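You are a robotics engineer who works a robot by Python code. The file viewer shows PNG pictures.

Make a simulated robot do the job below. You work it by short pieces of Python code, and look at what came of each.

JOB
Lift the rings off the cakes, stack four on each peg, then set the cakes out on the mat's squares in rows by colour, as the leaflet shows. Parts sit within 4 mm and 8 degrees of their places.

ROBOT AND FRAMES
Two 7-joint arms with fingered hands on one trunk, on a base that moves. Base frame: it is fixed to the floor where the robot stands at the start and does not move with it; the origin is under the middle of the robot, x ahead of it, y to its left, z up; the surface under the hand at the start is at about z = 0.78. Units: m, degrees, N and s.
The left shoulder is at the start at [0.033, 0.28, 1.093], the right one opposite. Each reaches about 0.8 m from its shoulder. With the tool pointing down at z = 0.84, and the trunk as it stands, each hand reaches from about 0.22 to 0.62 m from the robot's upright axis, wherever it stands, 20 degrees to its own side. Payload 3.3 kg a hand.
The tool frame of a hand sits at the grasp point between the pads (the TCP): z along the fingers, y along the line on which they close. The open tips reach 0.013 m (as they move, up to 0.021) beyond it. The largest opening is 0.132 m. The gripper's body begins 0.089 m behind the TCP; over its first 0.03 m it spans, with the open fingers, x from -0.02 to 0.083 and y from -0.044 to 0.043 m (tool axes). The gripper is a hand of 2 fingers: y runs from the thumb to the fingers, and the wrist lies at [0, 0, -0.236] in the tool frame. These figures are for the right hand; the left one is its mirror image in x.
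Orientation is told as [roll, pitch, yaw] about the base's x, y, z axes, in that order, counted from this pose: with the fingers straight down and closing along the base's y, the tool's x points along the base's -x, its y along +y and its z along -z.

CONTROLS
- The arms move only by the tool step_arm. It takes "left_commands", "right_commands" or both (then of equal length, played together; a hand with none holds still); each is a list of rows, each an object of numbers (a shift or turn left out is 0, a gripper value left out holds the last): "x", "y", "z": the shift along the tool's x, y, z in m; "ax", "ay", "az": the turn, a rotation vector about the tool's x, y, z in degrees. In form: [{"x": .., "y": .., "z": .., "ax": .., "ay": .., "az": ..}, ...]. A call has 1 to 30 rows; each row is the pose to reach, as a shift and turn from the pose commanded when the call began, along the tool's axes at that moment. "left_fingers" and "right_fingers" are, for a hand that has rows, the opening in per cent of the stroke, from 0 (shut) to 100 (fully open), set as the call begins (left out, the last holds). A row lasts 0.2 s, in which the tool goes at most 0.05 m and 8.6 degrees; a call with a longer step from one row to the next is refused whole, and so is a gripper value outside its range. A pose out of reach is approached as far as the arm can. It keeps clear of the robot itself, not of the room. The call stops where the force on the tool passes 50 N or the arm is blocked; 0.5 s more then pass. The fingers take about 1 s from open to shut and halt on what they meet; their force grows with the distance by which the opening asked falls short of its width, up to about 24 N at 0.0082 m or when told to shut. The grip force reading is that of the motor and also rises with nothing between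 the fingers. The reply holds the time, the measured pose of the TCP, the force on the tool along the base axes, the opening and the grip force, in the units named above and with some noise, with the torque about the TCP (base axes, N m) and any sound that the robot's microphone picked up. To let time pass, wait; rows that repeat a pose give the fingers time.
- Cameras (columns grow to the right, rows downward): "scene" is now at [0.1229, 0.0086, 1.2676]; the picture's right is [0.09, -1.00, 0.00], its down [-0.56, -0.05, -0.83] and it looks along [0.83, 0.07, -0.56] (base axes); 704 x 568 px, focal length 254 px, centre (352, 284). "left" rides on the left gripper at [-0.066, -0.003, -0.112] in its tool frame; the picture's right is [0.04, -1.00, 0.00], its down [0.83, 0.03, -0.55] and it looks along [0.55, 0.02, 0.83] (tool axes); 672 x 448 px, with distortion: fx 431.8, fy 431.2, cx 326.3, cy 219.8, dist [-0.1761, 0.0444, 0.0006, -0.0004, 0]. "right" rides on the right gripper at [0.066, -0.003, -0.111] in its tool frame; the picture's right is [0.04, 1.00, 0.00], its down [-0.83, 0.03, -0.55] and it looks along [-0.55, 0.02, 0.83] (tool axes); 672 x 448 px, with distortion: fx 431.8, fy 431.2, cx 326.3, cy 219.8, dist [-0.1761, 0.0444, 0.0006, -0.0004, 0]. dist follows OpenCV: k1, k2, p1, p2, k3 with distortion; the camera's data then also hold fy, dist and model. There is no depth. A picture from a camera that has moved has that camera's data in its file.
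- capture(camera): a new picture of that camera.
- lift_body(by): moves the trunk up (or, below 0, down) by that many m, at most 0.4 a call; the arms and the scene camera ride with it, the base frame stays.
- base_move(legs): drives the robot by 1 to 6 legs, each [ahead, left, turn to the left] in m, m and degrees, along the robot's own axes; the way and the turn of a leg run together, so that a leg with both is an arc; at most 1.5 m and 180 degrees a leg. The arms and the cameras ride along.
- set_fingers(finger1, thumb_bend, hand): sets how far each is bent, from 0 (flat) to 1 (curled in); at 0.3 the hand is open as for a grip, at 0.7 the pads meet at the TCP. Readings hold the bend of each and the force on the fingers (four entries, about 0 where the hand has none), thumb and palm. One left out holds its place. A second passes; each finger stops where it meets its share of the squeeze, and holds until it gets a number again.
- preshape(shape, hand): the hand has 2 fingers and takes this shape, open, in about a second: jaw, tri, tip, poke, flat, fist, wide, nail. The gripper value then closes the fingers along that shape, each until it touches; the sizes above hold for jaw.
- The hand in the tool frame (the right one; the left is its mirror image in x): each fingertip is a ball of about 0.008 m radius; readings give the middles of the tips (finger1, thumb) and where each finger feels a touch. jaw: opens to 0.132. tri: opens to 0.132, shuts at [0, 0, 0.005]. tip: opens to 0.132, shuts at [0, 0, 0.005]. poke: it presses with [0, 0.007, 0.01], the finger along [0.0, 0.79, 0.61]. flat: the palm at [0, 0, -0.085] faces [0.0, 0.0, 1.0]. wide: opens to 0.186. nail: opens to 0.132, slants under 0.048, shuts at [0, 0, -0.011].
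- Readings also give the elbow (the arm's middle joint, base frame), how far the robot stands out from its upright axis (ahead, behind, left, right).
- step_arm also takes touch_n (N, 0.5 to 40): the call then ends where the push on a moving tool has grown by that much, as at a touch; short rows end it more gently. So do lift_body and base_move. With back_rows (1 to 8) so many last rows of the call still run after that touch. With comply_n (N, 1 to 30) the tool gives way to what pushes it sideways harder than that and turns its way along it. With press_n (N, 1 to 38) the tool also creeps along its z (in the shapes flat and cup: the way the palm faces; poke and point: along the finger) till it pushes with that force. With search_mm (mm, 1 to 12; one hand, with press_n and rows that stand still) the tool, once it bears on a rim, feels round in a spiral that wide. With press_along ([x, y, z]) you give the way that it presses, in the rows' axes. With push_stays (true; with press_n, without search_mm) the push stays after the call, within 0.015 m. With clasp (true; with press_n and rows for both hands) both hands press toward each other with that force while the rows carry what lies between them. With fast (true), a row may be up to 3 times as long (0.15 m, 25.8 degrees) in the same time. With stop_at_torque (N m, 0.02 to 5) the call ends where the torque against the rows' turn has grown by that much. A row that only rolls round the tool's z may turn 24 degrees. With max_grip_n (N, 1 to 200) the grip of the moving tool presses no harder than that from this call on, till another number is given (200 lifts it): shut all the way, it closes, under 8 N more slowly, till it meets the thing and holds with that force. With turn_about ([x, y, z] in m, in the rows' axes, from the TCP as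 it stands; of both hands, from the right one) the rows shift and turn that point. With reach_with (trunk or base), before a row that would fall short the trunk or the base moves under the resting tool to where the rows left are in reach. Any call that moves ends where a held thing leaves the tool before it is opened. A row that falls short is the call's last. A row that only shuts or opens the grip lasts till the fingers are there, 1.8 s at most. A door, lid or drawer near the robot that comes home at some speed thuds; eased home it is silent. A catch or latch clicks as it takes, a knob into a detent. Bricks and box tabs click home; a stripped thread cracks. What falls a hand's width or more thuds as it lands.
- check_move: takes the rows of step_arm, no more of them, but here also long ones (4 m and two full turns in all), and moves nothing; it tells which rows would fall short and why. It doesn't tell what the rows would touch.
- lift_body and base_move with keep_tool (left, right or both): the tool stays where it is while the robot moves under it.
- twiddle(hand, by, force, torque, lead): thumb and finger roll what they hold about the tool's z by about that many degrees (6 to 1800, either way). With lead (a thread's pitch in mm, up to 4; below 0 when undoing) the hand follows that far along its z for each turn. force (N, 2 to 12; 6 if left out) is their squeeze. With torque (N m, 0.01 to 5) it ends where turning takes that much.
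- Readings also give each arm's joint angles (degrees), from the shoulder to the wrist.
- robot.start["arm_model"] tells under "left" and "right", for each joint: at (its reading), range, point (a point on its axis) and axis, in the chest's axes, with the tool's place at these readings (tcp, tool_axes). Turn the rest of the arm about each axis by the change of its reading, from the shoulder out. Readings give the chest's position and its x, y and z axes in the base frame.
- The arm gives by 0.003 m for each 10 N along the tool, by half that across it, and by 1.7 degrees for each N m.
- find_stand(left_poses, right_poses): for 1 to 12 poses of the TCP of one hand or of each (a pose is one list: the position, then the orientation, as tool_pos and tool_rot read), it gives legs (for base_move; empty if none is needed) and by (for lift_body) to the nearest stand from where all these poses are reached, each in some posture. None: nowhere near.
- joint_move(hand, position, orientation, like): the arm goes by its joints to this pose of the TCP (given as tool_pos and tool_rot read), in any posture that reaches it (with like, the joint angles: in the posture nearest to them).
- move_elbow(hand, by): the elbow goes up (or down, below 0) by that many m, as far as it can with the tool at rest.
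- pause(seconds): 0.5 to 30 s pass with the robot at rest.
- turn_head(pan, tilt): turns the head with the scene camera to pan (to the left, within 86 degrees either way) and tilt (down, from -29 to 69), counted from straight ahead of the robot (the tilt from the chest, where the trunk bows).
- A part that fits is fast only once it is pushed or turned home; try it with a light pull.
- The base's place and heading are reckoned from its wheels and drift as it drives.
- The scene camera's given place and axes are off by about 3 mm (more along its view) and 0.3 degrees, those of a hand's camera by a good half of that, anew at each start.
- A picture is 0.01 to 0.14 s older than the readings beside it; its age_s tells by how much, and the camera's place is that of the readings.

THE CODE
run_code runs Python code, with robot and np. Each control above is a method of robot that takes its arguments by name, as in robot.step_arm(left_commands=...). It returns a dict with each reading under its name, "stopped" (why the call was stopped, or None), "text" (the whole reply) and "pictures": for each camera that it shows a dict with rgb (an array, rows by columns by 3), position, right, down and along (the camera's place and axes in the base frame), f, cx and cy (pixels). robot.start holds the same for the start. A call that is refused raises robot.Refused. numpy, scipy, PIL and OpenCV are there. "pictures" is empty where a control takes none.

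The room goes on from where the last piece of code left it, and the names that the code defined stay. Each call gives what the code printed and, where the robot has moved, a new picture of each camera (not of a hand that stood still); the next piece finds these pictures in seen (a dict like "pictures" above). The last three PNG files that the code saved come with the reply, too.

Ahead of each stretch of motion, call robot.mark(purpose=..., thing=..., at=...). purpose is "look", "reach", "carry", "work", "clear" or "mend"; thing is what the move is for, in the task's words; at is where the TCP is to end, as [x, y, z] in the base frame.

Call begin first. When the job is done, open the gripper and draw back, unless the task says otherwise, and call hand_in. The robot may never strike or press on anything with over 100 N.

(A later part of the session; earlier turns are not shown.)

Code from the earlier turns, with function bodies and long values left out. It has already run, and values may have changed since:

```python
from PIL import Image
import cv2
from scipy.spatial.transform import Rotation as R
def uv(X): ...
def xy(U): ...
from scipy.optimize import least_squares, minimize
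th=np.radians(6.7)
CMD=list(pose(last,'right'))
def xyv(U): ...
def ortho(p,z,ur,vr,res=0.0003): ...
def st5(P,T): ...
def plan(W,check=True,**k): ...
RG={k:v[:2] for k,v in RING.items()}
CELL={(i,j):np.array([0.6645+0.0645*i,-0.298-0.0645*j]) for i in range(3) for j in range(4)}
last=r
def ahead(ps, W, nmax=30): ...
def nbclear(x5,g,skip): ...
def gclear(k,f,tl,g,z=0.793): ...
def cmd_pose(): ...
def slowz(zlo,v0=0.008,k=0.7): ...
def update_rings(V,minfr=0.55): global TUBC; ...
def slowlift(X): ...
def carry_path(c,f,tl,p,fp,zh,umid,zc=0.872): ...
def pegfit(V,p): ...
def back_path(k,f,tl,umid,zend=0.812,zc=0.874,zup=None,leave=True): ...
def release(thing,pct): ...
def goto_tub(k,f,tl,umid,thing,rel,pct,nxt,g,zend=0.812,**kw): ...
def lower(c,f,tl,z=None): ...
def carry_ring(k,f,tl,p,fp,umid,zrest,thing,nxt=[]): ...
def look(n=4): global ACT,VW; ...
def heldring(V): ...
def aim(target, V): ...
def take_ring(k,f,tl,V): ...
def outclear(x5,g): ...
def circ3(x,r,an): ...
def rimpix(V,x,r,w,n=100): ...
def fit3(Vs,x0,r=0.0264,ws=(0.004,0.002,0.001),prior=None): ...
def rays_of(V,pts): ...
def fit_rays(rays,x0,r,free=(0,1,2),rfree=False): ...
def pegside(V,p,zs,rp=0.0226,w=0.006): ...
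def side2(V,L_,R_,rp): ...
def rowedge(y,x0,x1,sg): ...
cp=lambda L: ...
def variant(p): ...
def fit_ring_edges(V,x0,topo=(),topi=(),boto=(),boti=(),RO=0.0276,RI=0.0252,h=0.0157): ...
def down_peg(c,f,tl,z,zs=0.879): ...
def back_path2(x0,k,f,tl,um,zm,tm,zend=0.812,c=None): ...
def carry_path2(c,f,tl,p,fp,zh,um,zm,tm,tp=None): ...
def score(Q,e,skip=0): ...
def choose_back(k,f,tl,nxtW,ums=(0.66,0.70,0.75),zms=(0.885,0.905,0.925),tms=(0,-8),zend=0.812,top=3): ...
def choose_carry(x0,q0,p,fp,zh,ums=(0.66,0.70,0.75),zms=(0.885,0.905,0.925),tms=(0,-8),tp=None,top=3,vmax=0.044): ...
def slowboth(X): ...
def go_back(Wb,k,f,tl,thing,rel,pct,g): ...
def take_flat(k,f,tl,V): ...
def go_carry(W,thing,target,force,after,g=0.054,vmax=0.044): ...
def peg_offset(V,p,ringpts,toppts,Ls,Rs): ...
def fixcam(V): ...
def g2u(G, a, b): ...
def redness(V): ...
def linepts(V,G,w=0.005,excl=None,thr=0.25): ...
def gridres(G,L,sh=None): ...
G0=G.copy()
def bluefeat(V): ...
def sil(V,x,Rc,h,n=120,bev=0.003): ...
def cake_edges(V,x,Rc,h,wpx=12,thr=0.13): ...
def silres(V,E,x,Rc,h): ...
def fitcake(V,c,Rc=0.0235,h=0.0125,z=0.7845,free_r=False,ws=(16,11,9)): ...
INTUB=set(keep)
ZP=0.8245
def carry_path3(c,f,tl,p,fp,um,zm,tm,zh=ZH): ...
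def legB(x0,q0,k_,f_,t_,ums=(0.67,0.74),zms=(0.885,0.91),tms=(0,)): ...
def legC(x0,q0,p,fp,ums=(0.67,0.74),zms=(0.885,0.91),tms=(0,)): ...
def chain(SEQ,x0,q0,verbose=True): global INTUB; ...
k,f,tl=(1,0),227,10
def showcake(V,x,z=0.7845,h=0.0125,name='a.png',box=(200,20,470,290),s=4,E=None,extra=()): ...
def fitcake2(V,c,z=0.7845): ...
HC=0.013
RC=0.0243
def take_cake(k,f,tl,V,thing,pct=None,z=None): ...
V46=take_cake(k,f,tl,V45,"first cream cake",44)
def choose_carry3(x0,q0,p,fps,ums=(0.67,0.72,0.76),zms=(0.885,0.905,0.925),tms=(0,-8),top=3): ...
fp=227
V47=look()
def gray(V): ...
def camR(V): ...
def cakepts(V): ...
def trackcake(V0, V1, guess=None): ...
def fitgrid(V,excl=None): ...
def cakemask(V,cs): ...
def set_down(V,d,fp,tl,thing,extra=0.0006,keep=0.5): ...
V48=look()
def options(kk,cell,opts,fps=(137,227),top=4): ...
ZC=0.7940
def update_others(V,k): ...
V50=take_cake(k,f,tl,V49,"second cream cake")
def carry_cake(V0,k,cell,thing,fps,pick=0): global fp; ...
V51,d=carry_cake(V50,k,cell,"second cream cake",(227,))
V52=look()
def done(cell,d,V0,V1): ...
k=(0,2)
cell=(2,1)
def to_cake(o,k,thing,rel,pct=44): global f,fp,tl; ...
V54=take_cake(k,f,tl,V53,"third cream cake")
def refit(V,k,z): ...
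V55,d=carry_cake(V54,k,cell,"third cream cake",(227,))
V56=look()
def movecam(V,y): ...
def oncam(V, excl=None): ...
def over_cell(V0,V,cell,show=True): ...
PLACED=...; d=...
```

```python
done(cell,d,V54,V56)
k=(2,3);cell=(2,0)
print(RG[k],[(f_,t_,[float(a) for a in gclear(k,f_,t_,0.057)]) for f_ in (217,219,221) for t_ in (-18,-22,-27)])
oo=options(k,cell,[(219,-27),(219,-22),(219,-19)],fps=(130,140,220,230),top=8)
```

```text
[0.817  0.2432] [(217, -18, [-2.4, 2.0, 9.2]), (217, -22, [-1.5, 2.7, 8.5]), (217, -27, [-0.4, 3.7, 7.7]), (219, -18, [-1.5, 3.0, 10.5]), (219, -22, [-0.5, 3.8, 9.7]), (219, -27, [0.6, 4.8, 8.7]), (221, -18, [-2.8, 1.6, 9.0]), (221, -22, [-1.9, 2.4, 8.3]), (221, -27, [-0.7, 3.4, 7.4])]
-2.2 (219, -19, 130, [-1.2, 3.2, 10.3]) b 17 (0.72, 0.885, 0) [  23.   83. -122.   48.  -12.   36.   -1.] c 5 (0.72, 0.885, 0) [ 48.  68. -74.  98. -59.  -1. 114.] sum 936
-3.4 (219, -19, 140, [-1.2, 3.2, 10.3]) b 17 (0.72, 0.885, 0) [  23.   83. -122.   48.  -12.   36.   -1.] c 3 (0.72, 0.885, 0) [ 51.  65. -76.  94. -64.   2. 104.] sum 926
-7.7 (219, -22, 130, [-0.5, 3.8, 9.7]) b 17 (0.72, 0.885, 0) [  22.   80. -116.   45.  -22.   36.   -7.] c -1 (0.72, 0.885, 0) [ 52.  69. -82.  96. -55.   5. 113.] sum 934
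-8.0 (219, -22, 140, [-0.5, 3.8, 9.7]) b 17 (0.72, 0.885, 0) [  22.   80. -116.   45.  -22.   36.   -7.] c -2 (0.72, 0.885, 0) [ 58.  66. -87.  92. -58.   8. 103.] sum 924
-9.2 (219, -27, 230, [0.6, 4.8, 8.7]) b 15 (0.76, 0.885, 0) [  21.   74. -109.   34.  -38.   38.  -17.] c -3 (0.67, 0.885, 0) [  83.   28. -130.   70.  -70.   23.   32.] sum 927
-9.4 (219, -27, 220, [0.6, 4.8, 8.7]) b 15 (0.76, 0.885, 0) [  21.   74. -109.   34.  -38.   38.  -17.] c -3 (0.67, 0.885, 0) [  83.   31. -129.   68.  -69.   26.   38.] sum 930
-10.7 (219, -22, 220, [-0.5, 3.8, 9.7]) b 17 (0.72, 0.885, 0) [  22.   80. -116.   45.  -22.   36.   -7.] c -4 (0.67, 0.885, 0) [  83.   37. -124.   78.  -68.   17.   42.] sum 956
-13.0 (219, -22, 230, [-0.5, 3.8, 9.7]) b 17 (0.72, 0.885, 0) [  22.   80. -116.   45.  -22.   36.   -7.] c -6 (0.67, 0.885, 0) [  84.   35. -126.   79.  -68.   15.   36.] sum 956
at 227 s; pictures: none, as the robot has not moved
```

```python
oo=options(k,cell,[(219,-24)],fps=(133,227),top=2)
o=oo[0];X,ps,bad,t=plan(o[5][2],slow=slowboth);print(len(ps),t)
oc=choose_carry3([*RG[k],ZC,219,-24],o[5][3],CELL[cell],(130,140,220,230),tms=(0,-10,-18),top=5)
for c_ in oc[:3]:
    print(c_[1],ahead(ps,[(*RG[k],ZC,219,-24)]+c_[2]+[(*CELL[cell],ZP,c_[1][0],-24)]))
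```

```text
-10.8 (219, -24, 133, [-0.1, 4.2, 9.4]) b 16 (0.76, 0.885, 0) [  21.   79. -113.   42.  -29.   37.  -11.] c -4 (0.72, 0.885, 0) [  66.   69. -101.   94.  -48.   11.  112.] sum 973
-12.2 (219, -24, 227, [-0.1, 4.2, 9.4]) b 16 (0.76, 0.885, 0) [  21.   79. -113.   42.  -29.   37.  -11.] c -6 (0.67, 0.885, 0) [  84.   33. -127.   75.  -68.   19.   36.] sum 942
21 every row is in reach
  carry 12.7 (130, 0.76, 0.885, 10) [ 51.  70. -81.  95. -54.   7. 111.] m 16 jump 14 rows 20
  carry 12.7 (130, 0.76, 0.885, 18) [ 54.  70. -85.  95. -52.   8. 112.] m 18 jump 14 rows 21
  carry 11.5 (130, 0.72, 0.885, 18) [ 54.  70. -84.  95. -53.   8. 112.] m 16 jump 14 rows 21
  carry 10.0 (140, 0.76, 0.885, 18) [ 56.  66. -85.  90. -59.  10. 101.] m 15 jump 14 rows 20
  carry 9.7 (130, 0.72, 0.885, 10) [ 50.  70. -80.  95. -54.   7. 111.] m 13 jump 14 rows 20
(130, 0.76, 0.885, 10) ([], 'every row is in reach')
(130, 0.76, 0.885, 18) ([], 'every row is in reach')
(130, 0.72, 0.885, 18) ([], 'every row is in reach')
at 227 s; pictures: scene
```

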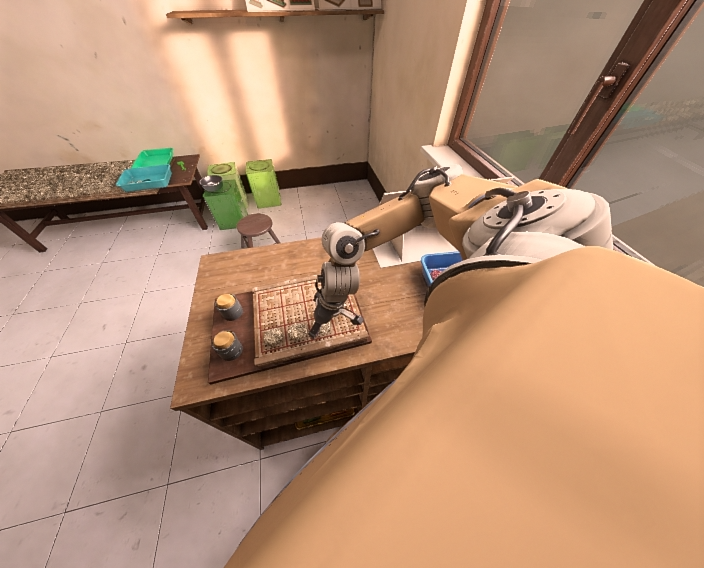

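```python
V57,cc=to_cake(oo[0],k,"fourth cream cake","third cream cake")
```

```text
21 every row is in reach [0.0036 0.0079] ([], 'every row is in reach')
t 228.5 stop None at [  0.7808  -0.3514   0.8378 226.8551  16.0002] err [ 0.2  0.1 -2.1] F [0.3, 0.0, -0.2] gap 0.0599 grip 0.0 
   tips [[0.0, 0.0384, 0.0051], [-0.0005, -0.038, 0.005]] ff [0.0, 0.0, 0.0, 0.1, 0.0, 0.0] q [55.9, 57.5, -83.4, 117.1, -63.7, -38.1, 42.7] chest z 1.2853
t 232.9 stop None at [  0.8167   0.2434   0.8114 218.9177 -24.3002] err [-0.3  0.3 -0.6] F [-0.2, -1.3, 0.4] gap 0.0586 grip 0.0 
   tips [[-0.0005, 0.0366, 0.0051], [-0.0005, -0.038, 0.005]] ff [0.1, 0.0, 0.0, 0.0, 0.0, 0.0] q [25.3, 82.5, -113.0, 46.9, -32.1, 34.2, -13.5] chest z 1.2869
[  0.8167   0.2434   0.8114 218.9356 -24.3052] (array([0.8161, 0.2428, 0.0246]), 160, np.float64(0.0006773090745132652)) was [0.817  0.2432]
   (1, 2) [0.6 1. ] 111;   (2, 2) [-0.3  0.3] 119;   (1, 3) [-0.5 -0.3] 91;
at 233 s; pictures: scene, right, a.png
```

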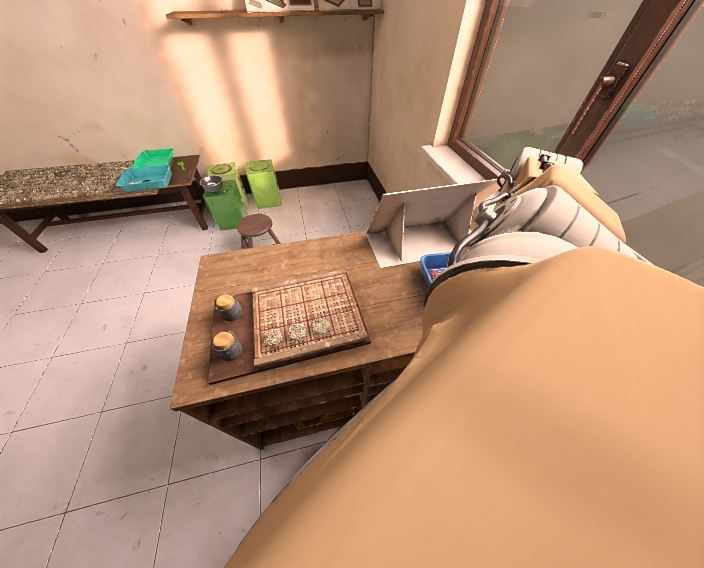

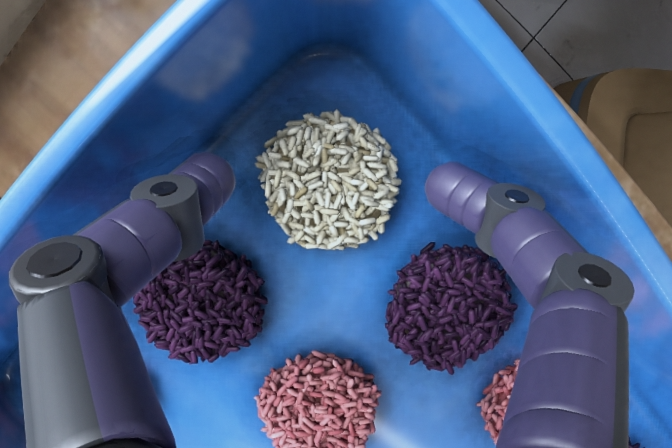

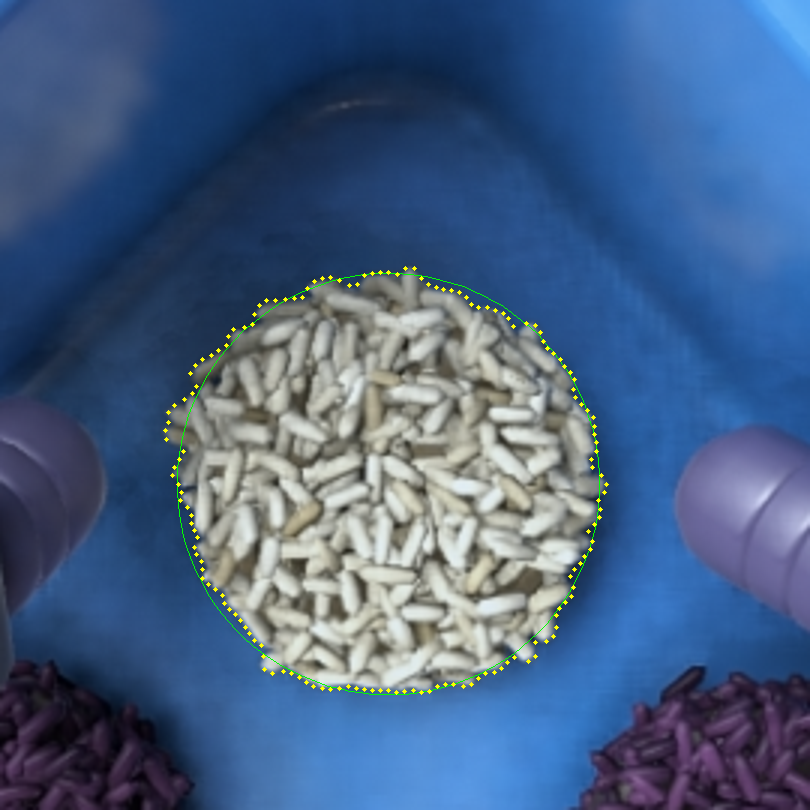

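```python
RG[k]=cc
V58=take_cake(k,f,tl,V57,"fourth cream cake",z=0.7943)
```

```text
t 234.0 stop None at [  0.8159   0.2429   0.7949 218.8177 -24.3002] err [-0.4  0.3  0.4] F [0.3, -0.8, -0.3] gap 0.0586 grip 0.1 
   tips [[-0.0005, 0.0366, 0.0051], [-0.0005, -0.038, 0.005]] ff [0.1, 0.0, 0.0, 0.1, 0.0, 0.0] q [21.5, 78.4, -112.8, 41.8, -28.5, 36.7, -10.5] chest z 1.2869
(array([0.8159, 0.2425, 0.0247]), 158, np.float64(0.0006881457795924733)) fwd 0.2 left 0.4 ball over floor 10.4
at 234 s; pictures: scene, right, a.png
```

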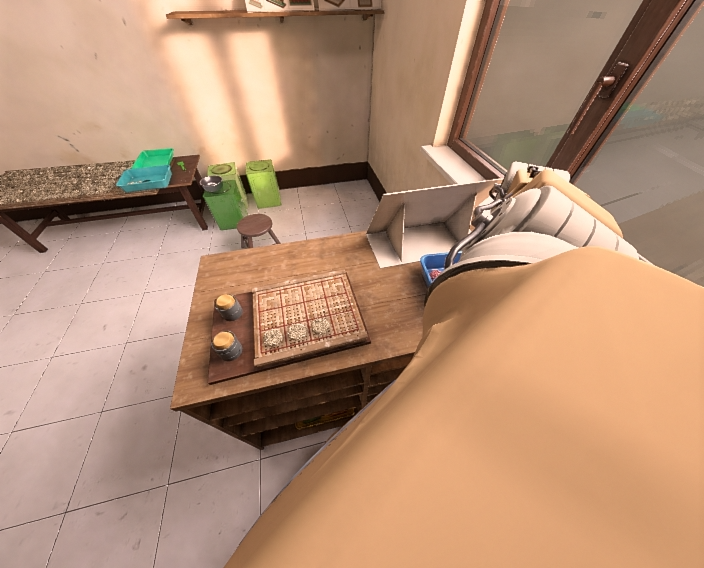

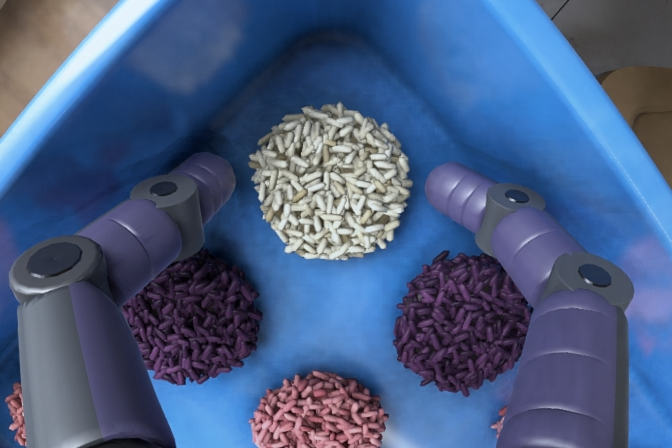

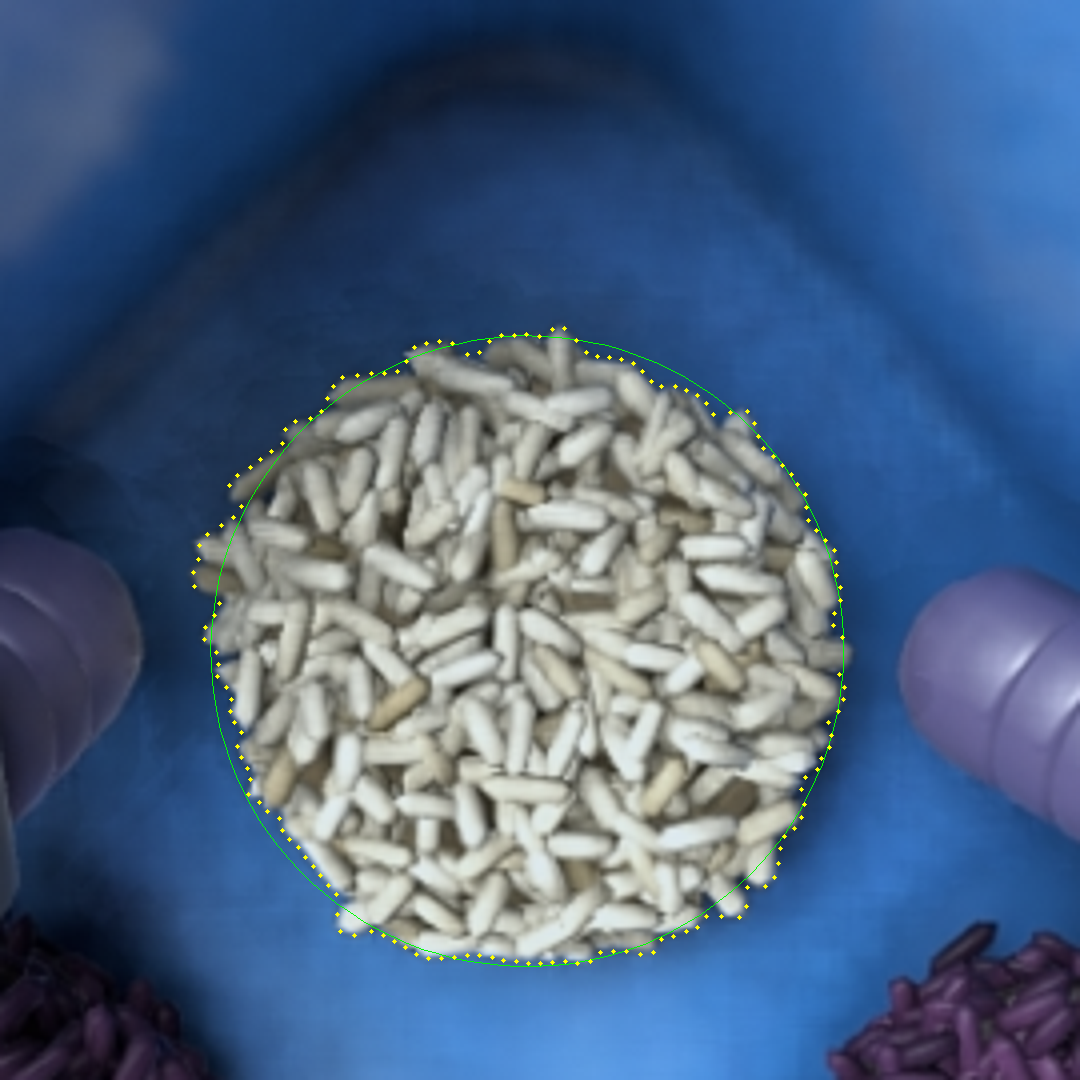

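```python
def carry_cake(V0,k,cell,thing,fps,pick=0,**kw):
    global fp
    oc=choose_carry3(st5(*CMD),last['right_joint angles'],CELL[cell],fps,top=2,**kw);fp=oc[pick][1][0]
    r=go_carry(oc[pick][2],thing,[*CELL[cell],ZP,fp,tl],4,[(*CELL[cell],ZP,fp,tl)],g=0.05);assert r['stopped'] is None
    INTUB.discard(k);V=look();d,c,g=over_cell(V0,V,cell);return V,d
V59,d=carry_cake(V58,k,cell,"fourth cream cake",(132,),tms=(0,-10,-16))
```

```text
carry 12.2 (132, 0.76, 0.885, 16) [ 55.  68. -85.  93. -54.   8. 110.] m 17 jump 14 rows 20
  carry 11.8 (132, 0.76, 0.885, 10) [ 53.  68. -82.  93. -55.   8. 109.] m 16 jump 14 rows 19
20 every row is in reach [0.0034 0.0077] ([], 'every row is in reach')
t 239.4 stop None at [  0.7804  -0.2862   0.8353 132.     -24.3   ] err [-0.4 -0.5 -3.7] F [-0.3, 0.1, -0.5] gap 0.0443 grip 3.6 
   tips [[0.0, 0.0302, 0.0054], [0.0001, -0.0309, 0.0047]] ff [3.5, 0.0, 0.0, 0.1, 3.4, 0.1] q [60.7, 70.6, -91.7, 96.9, -51.9, 9.5, 112.2] chest z 1.2873
cake [ 0.7809 -0.2843  0.825 ] lean 2.3 moved in hand [-0.1  0.8  0.1] inl 0.98 160 in hand [ -0.5   0.8 -10.3]
cam fix [ 1.   1.1  0.   4.6 -3.3 -1.5] [43, 51] res 0.06  TO GO (mm) [-0.1 -1.3 -9.9] if it rests [ 0.6 -1.8]
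at 239 s; pictures: scene, right, a.png
```

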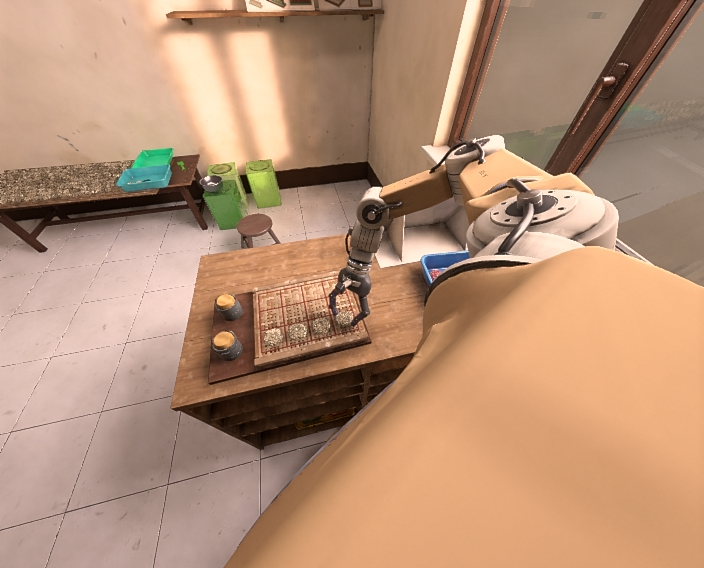

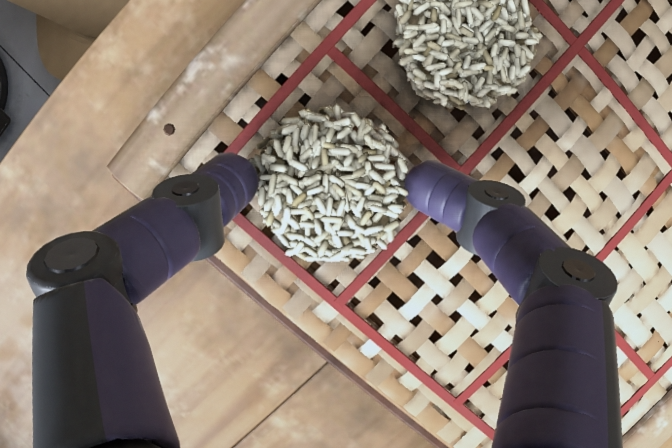

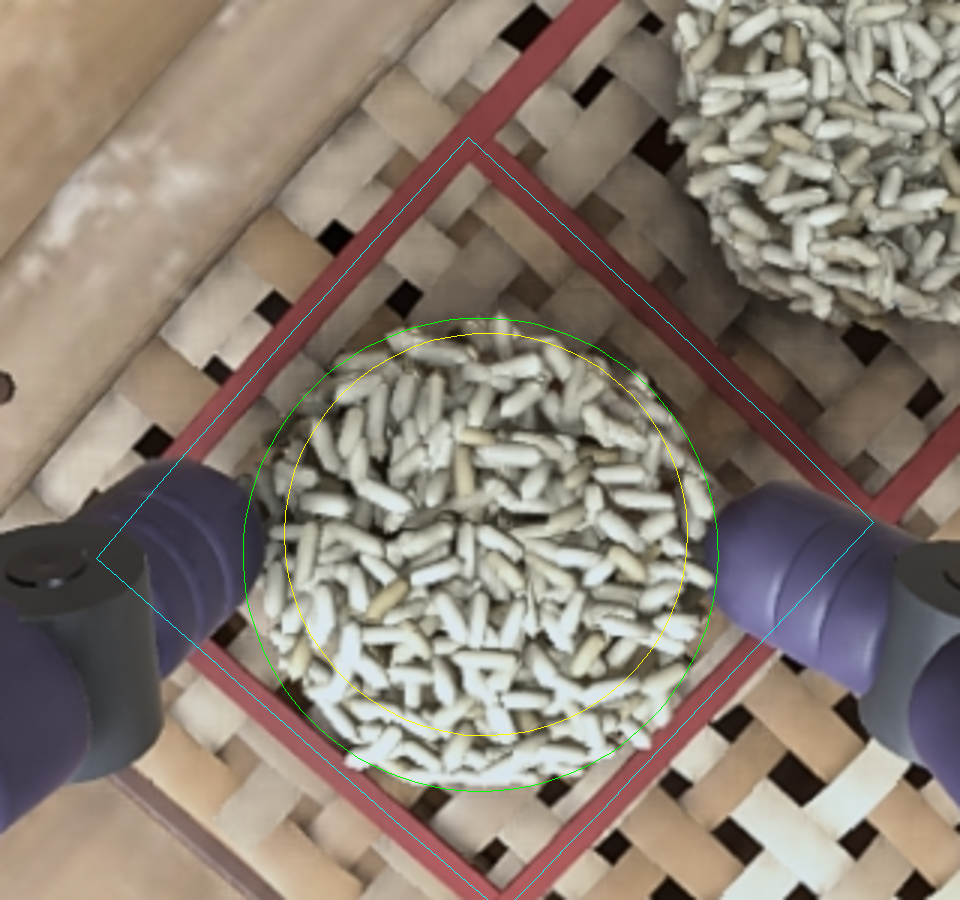

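```python
r=set_down(V59,d,fp,tl,"fourth cream cake",extra=-0.0002,keep=0.7)
V60=look();d,c,y=over_cell(V58,V60,cell)
```

```text
rows 3 [ 0.7806 -0.2871  0.8282]
t 240.2 stop None at [  0.7807  -0.2878   0.8266 132.0588 -24.3001] err [ 0.1 -0.7 -1.6] F [0.5, -0.3, -0.3] gap 0.0443 grip 4.1 
   tips [[0.0, 0.0302, 0.0054], [0.0001, -0.0309, 0.0047]] ff [3.5, 0.1, 0.1, 0.0, 3.4, 0.0] q [59.5, 69.6, -92.0, 95.4, -50.5, 9.3, 111.3] chest z 1.2872
cake [ 0.7806 -0.2852  0.8151] lean 2.1 moved in hand [-0.1  0.8  0.1] inl 0.98 160 in hand [ -0.5   0.7 -10.3]
cam fix [ 0.4  1.9 -1.2  0.9  0.3 -1.9] [43, 49] res 0.06  TO GO (mm) [ 0.2 -0.5  0. ] if it rests [ 0.2 -0.5]
at 240 s; pictures: scene, right, a.png
```

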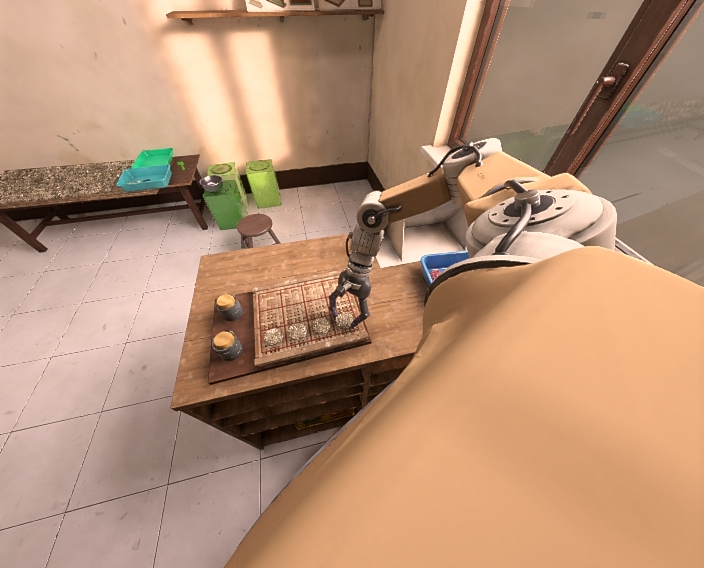

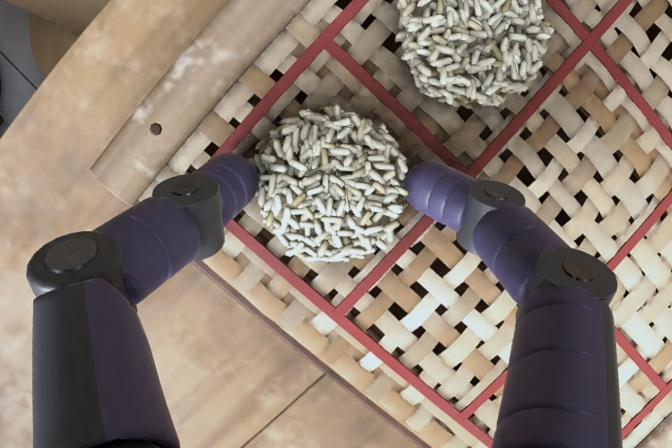

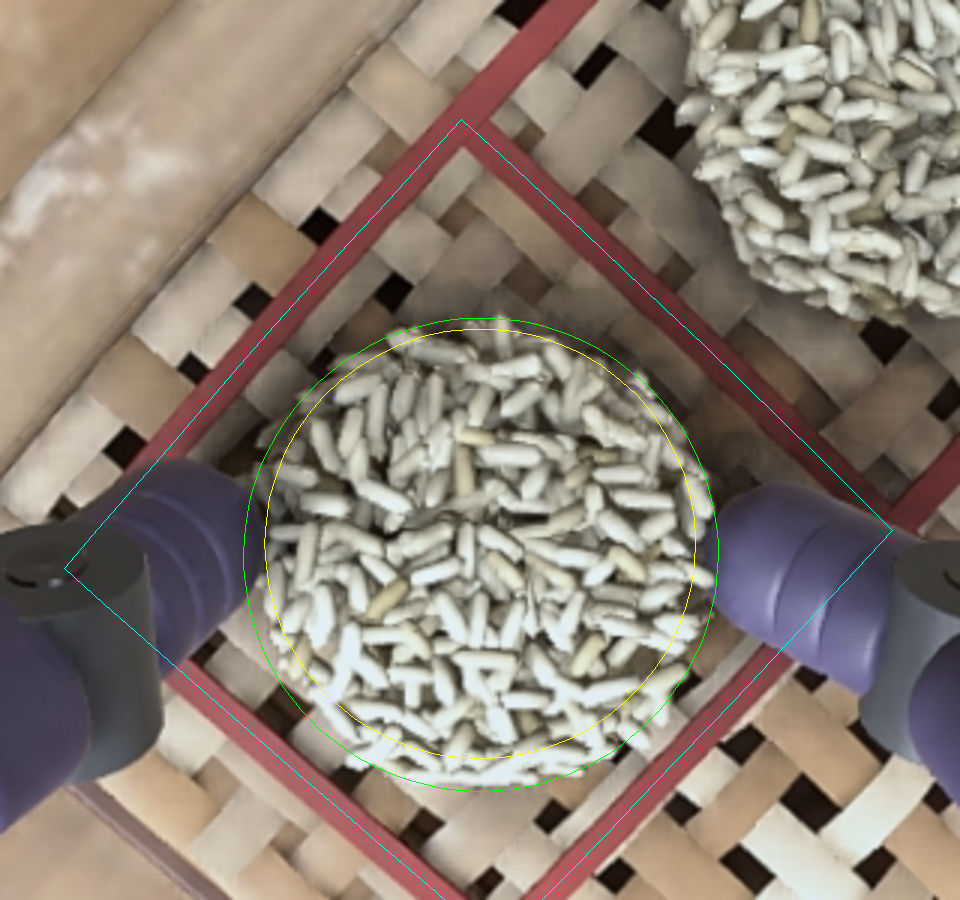

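```python
done(cell,d,V58,V60)
ur,vr=(0.735,0.83),(-0.40,-0.24)
Vc=V60['onmat'];im=ortho(Vc,G0[4]+0.009,ur,vr,0.0002)
for ce in ((2,1),(2,0)):
    cv2.circle(im,(int((CELL[ce][0]-ur[0])/0.0002),int((vr[1]-CELL[ce][1])/0.0002)),int(0.024/0.0002),(0,255,0),1)
Image.fromarray(im).save('a.png')
cell=(1,3)
for kk,opts in (((1,2),[(130,10),(130,16),(219,0),(175,5)]),((2,1),[(210,-10),(150,-5),(140,0),(205,0)]),((0,0),[(216,27),(216,24)])):
    print(kk);oo=options(kk,cell,opts,top=3)
```

```text
(1, 2)
5.4 (130, 16, 227, [17.7, 51.5, 12.8]) b 10 (0.76, 0.885, 0) [  53.   95. -136.   77.   -5.    0.   86.] c 10 (0.67, 0.885, 0) [ 67.  32. -90.  77. -60. -26.  33.] sum 773
0.1 (130, 10, 227, [29.7, 55.4, 13.1]) b 8 (0.76, 0.885, 0) [  53.   94. -138.   70.   -4.   12.   87.] c 6 (0.67, 0.885, 0) [ 72.  27. -95.  68. -63. -16.  33.] sum 819
-7.6 (130, 10, 137, [29.7, 55.4, 13.1]) b 8 (0.76, 0.885, 0) [  53.   94. -138.   70.   -4.   12.   87.] c 0 (0.72, 0.885, 0) [  80.    5. -120.   43.  -67.    6.  128.] sum 964
(2, 1)
0.3 (210, -10, 137, [4.3, 9.0, 4.6]) b 10 (0.76, 0.885, 0) [  54.   95. -122.   81.  -32.   12.    2.] c 5 (0.72, 0.885, 0) [  76.   19. -103.   43.  -64.   12.  111.] sum 805
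-2.0 (205, 0, 227, [3.5, 7.4, 3.3]) b 12 (0.76, 0.885, 0) [  61.  102. -135.   86.  -17.    9.    5.] c 4 (0.72, 0.885, 0) [  78.   14. -109.   45.  -66.    6.   29.] sum 866
-2.2 (205, 0, 137, [3.5, 7.4, 3.3]) b 12 (0.76, 0.885, 0) [  61.  102. -135.   86.  -17.    9.    5.] c 4 (0.72, 0.885, 0) [  77.   14. -107.   45.  -67.    4.  118.] sum 926
(0, 0)
-2.0 (216, 24, 227, [0.1, 4.2, 6.3]) b 4 (0.76, 0.885, 0) [  49.   87. -141.   66.   27.   16.   17.] c 20 (0.72, 0.885, 0) [ 60.  37. -84.  87. -52. -37.  28.] sum 1031
-7.9 (216, 27, 227, [0.8, 4.8, 5.7]) b -2 (0.72, 0.885, 0) [  40.   85. -139.   64.   37.   14.   22.] c 20 (0.72, 0.885, 0) [ 56.  39. -81.  90. -48. -41.  24.] sum 1095
-23.0 (216, 24, 137, [0.1, 4.2, 6.3]) b 4 (0.76, 0.885, 0) [  49.   87. -141.   66.   27.   16.   17.] c -8 (0.67, 0.885, 0) [  74.  -14. -138.   21.  -72.   14.  129.] sum 1409
at 240 s; pictures: a.png
```

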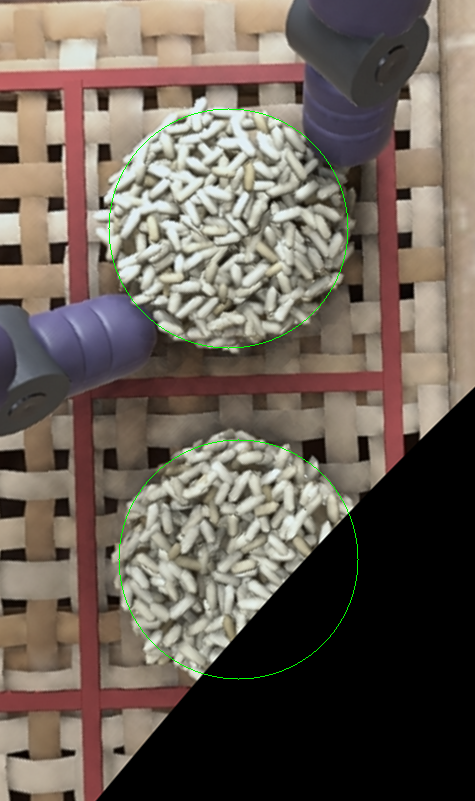

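```python
k=(1,2);oo=options(k,cell,[(130,15)],fps=(227,))
V61,cc=to_cake(oo[0],k,"first pink cake","fourth cream cake")
```

```text
4.7 (130, 15, 227, [19.7, 52.1, 13.0]) b 10 (0.76, 0.885, 0) [  53.   95. -137.   76.   -5.    2.   86.] c 10 (0.67, 0.885, 0) [ 68.  31. -91.  76. -60. -24.  33.] sum 778
18 every row is in reach [0.0281 0.0281] ([], 'every row is in reach')
t 241.7 stop None at [  0.7805  -0.2874   0.8399 132.018  -24.2002] err [-0.1 -0.2 -1.9] F [0.5, -0.9, 0.2] gap 0.0577 grip 0.1 
   tips [[-0.0006, 0.0371, 0.0062], [0.0008, -0.037, 0.0057]] ff [0.0, 0.1, 0.0, 0.0, 0.0, 0.1] q [60.9, 70.9, -91.0, 97.7, -52.5, 9.2, 112.5] chest z 1.2873
t 245.6 stop None at [  0.7431   0.1867   0.8103 130.3     14.9   ] err [-0.6  1.2 -1.7] F [0.0, 0.6, -0.4] gap 0.0577 grip 0.1 
   tips [[-0.0006, 0.0371, 0.0062], [0.0008, -0.037, 0.0057]] ff [0.0, 0.0, 0.0, 0.1, 0.0, 0.1] q [62.1, 102.3, -135.4, 79.1, -13.8, 1.6, 77.5] chest z 1.2844
[  0.7431   0.1866   0.8103 130.3375  14.8327] (array([0.7452, 0.1865, 0.024 ]), 160, np.float64(0.000731515227645953)) was [0.7438 0.1855]
   (0, 1) [0.7 1.9] 133;   (0, 3) [0.5 1. ] 160;
at 246 s; pictures: scene, right, a.png
```

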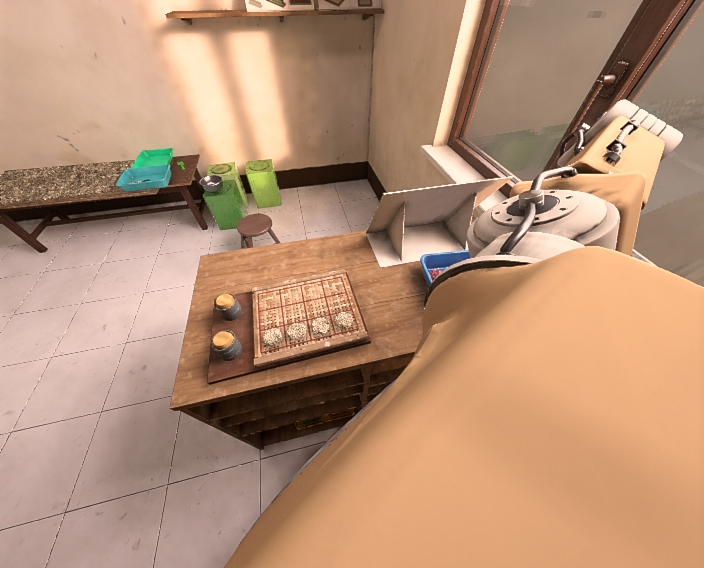

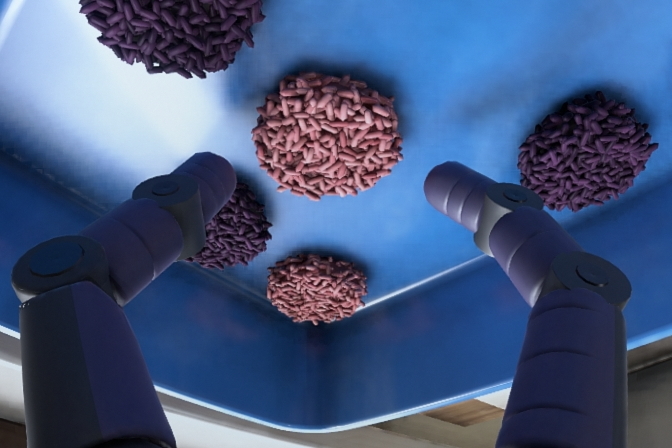

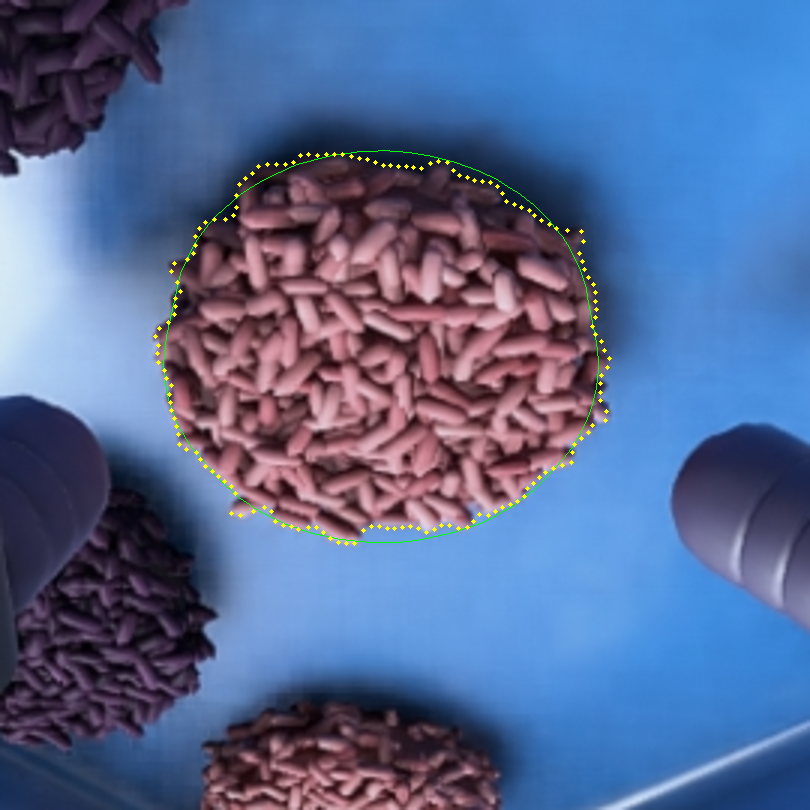

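```python
RG[k]=cc
V62=take_cake(k,f,tl,V61,"first pink cake",z=0.7942)
```

```text
t 246.6 stop None at [  0.7469   0.1865   0.7929 130.3257  14.9   ] err [ 1.4  0.6 -2.2] F [-0.5, 0.3, 0.1] gap 0.0577 grip 0.0 
   tips [[0.0008, 0.0376, 0.0048], [0.0008, -0.037, 0.0057]] ff [1.1, 0.0, 0.1, 0.1, 0.0, 0.1] q [59.3, 96.0, -143.1, 75.8, -4.5, 2.3, 84.7] chest z 1.2879
(array([0.7466, 0.1851, 0.0237]), 157, np.float64(0.0006934905689038847)) fwd -0.9 left 1.1 ball over floor 8.4
at 247 s; pictures: scene, right, a.png
```

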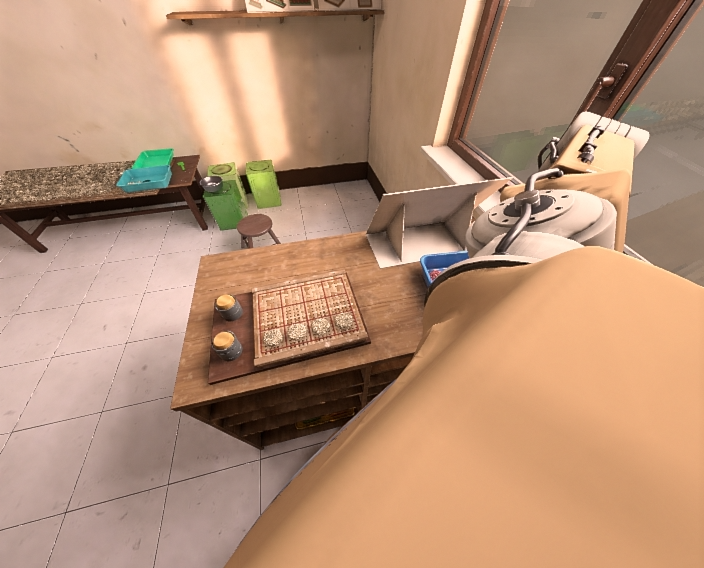

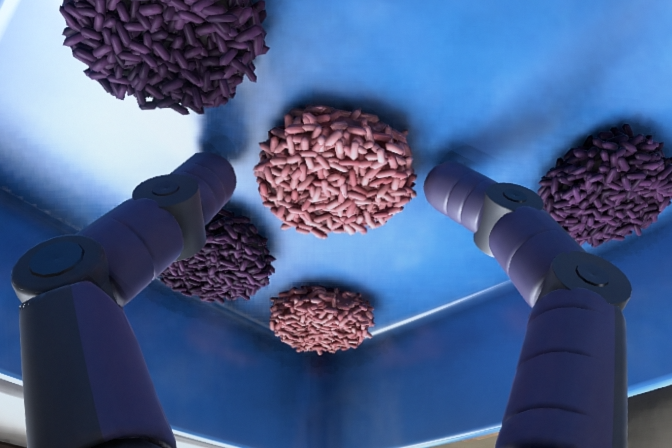

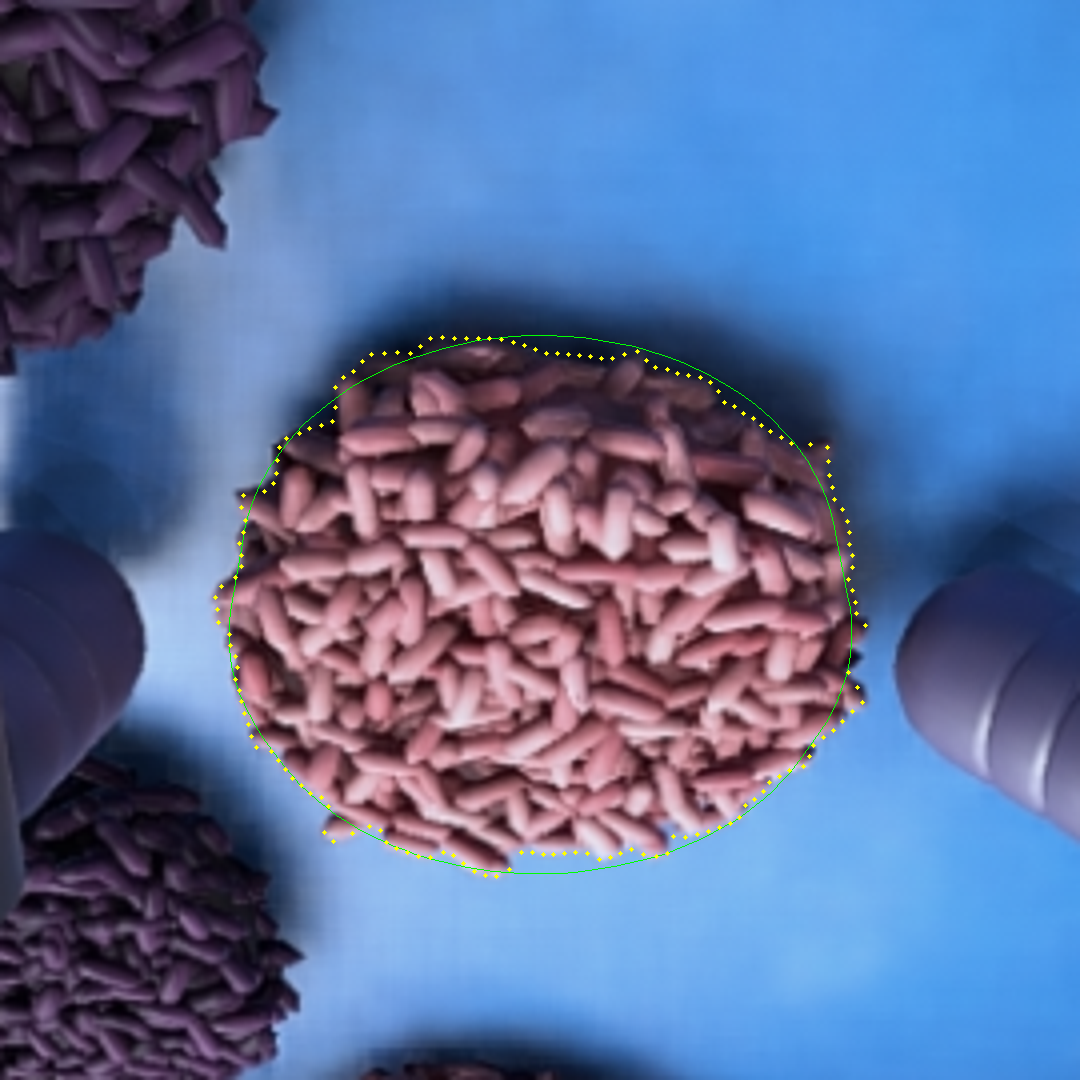

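```python
V63,d=carry_cake(V62,k,cell,"first pink cake",(227,))
```

```text
carry 8.6 (227, 0.67, 0.885, 0) [ 69.  30. -92.  75. -60. -23.  33.] m 11 jump 10 rows 22
  carry 7.3 (227, 0.72, 0.885, 0) [ 69.  30. -93.  76. -59. -23.  34.] m 9 jump 9 rows 22
22 every row is in reach [0.0252 0.0308] ([], 'every row is in reach')
t 252.4 stop None at [  0.7215  -0.4851   0.8384 226.9254  14.7   ] err [ 1.1  0.9 -0.6] F [0.3, -0.9, 0.2] gap 0.0422 grip 3.9 
   tips [[-0.001, 0.0302, 0.0052], [-0.0002, -0.0295, 0.0056]] ff [3.5, 0.0, 0.0, 0.0, 3.5, 0.1] q [66.4, 32.5, -83.5, 79.3, -66.2, -27.3, 33.1] chest z 1.286
cake [ 0.7219 -0.4854  0.8311] lean 2.0 moved in hand [-0.1  0.5  1.9] inl 0.87 160 in hand [ 1.4  0.4 -6.5]
cam fix [-0.9 -0.7 -0.8 -4.   0.5  0.3] [37, 38] res 0.05  TO GO (mm) [ -1.5  -0.6 -16. ] if it rests [ 8.2 11.1]
at 252 s; pictures: scene, right, a.png
```

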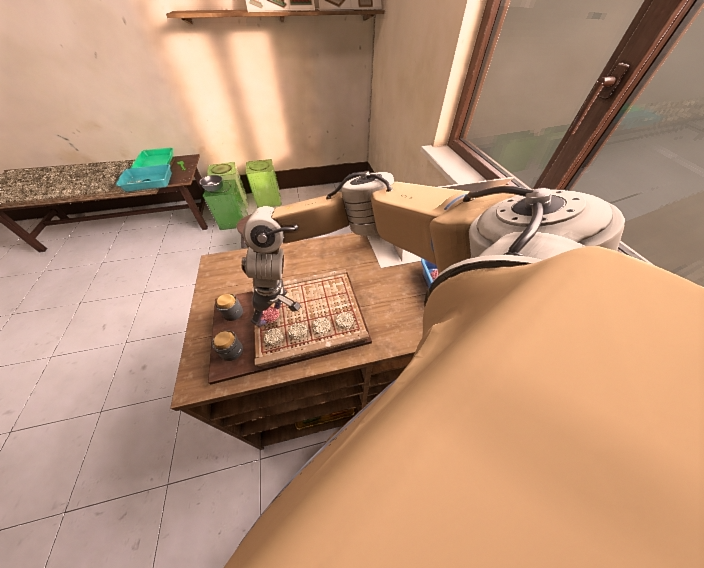

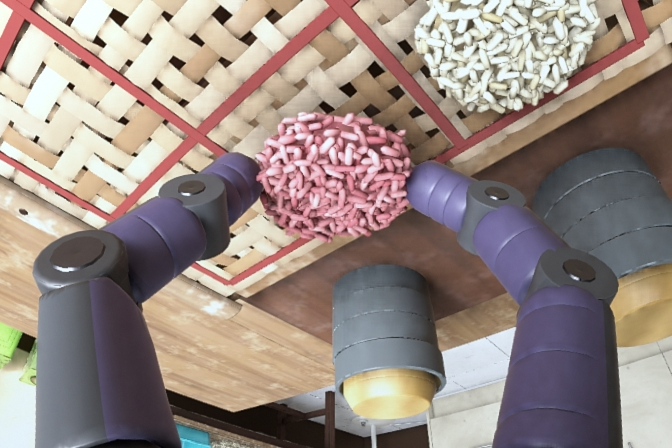

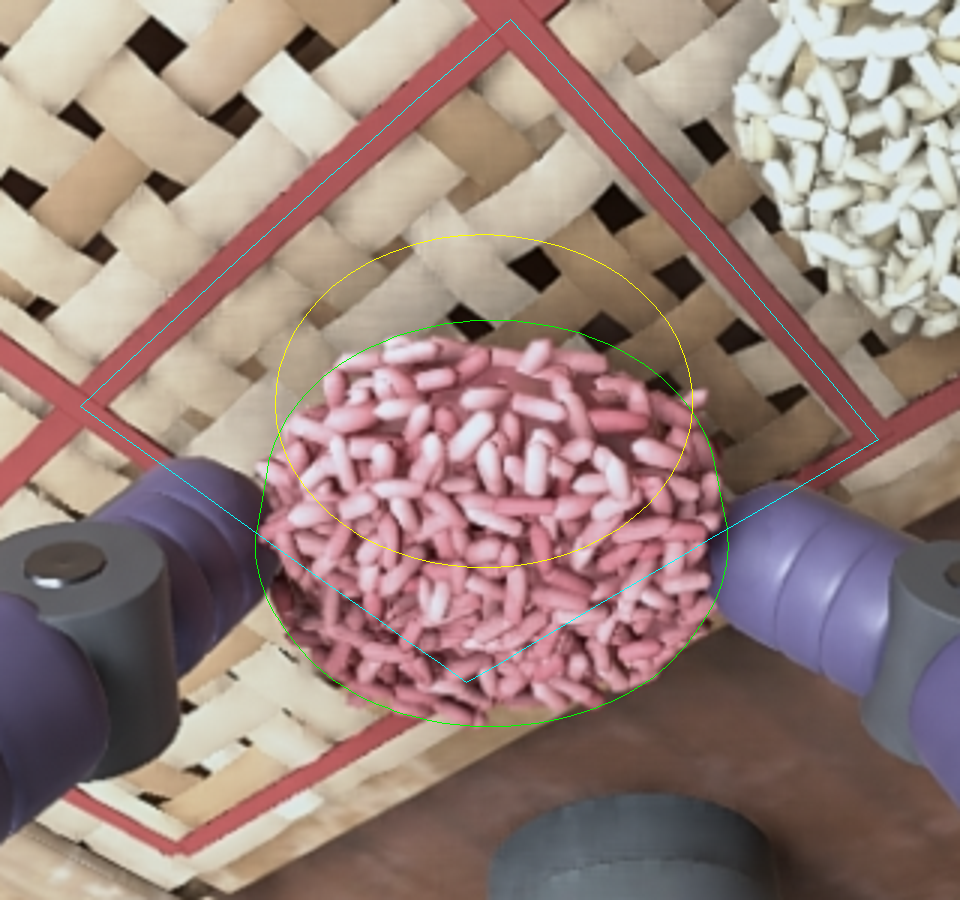

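```python
def put(V0,V,d,cell,thing,bias=0.0):
    ih=(V['act'][2]+(V['onmat']['position'][2]-V['position'][2]))-V['cakeat'][2];ex=-max(0.0004,0.0092-ih);print('ball over underside %.1f extra %.1f'%(ih*1000,ex*1000))
    fw=np.array([np.cos(np.radians(fp)),np.sin(np.radians(fp)),0])
    r=set_down(V,d-bias*fw,fp,tl,thing,extra=ex,keep=0.7);V1=look();d,c,y=over_cell(V0,V1,cell);return V1,d
V64,d=put(V62,V63,d,cell,"first pink cake",bias=0.0005)
```

```text
ball over underside 6.2 extra -3.0
rows 3 [ 0.7195 -0.486   0.8259]
t 253.4 stop None at [  0.7198  -0.4862   0.8249 226.9254  14.7   ] err [ 0.3 -0.3 -1. ] F [0.2, 0.2, 1.0] gap 0.0423 grip 3.8 
   tips [[-0.001, 0.0302, 0.0052], [-0.0002, -0.0295, 0.0056]] ff [4.6, 0.0, 0.0, 0.1, 4.6, 0.1] q [65.1, 31.8, -84.1, 77.1, -63.6, -27.4, 31.0] chest z 1.286
cake [ 0.7217 -0.4863  0.8181] lean 1.9 moved in hand [-0.1  0.5  1.9] inl 0.88 160 in hand [ 1.4  0.4 -6.5]
cam fix [ 0.5 -0.4 -0.3 -5.9  0.8  1.7] [35, 35] res 0.08  TO GO (mm) [-1.4  0.3 -2.9] if it rests [0.4 2.4]
at 253 s; pictures: scene, right, a.png
```

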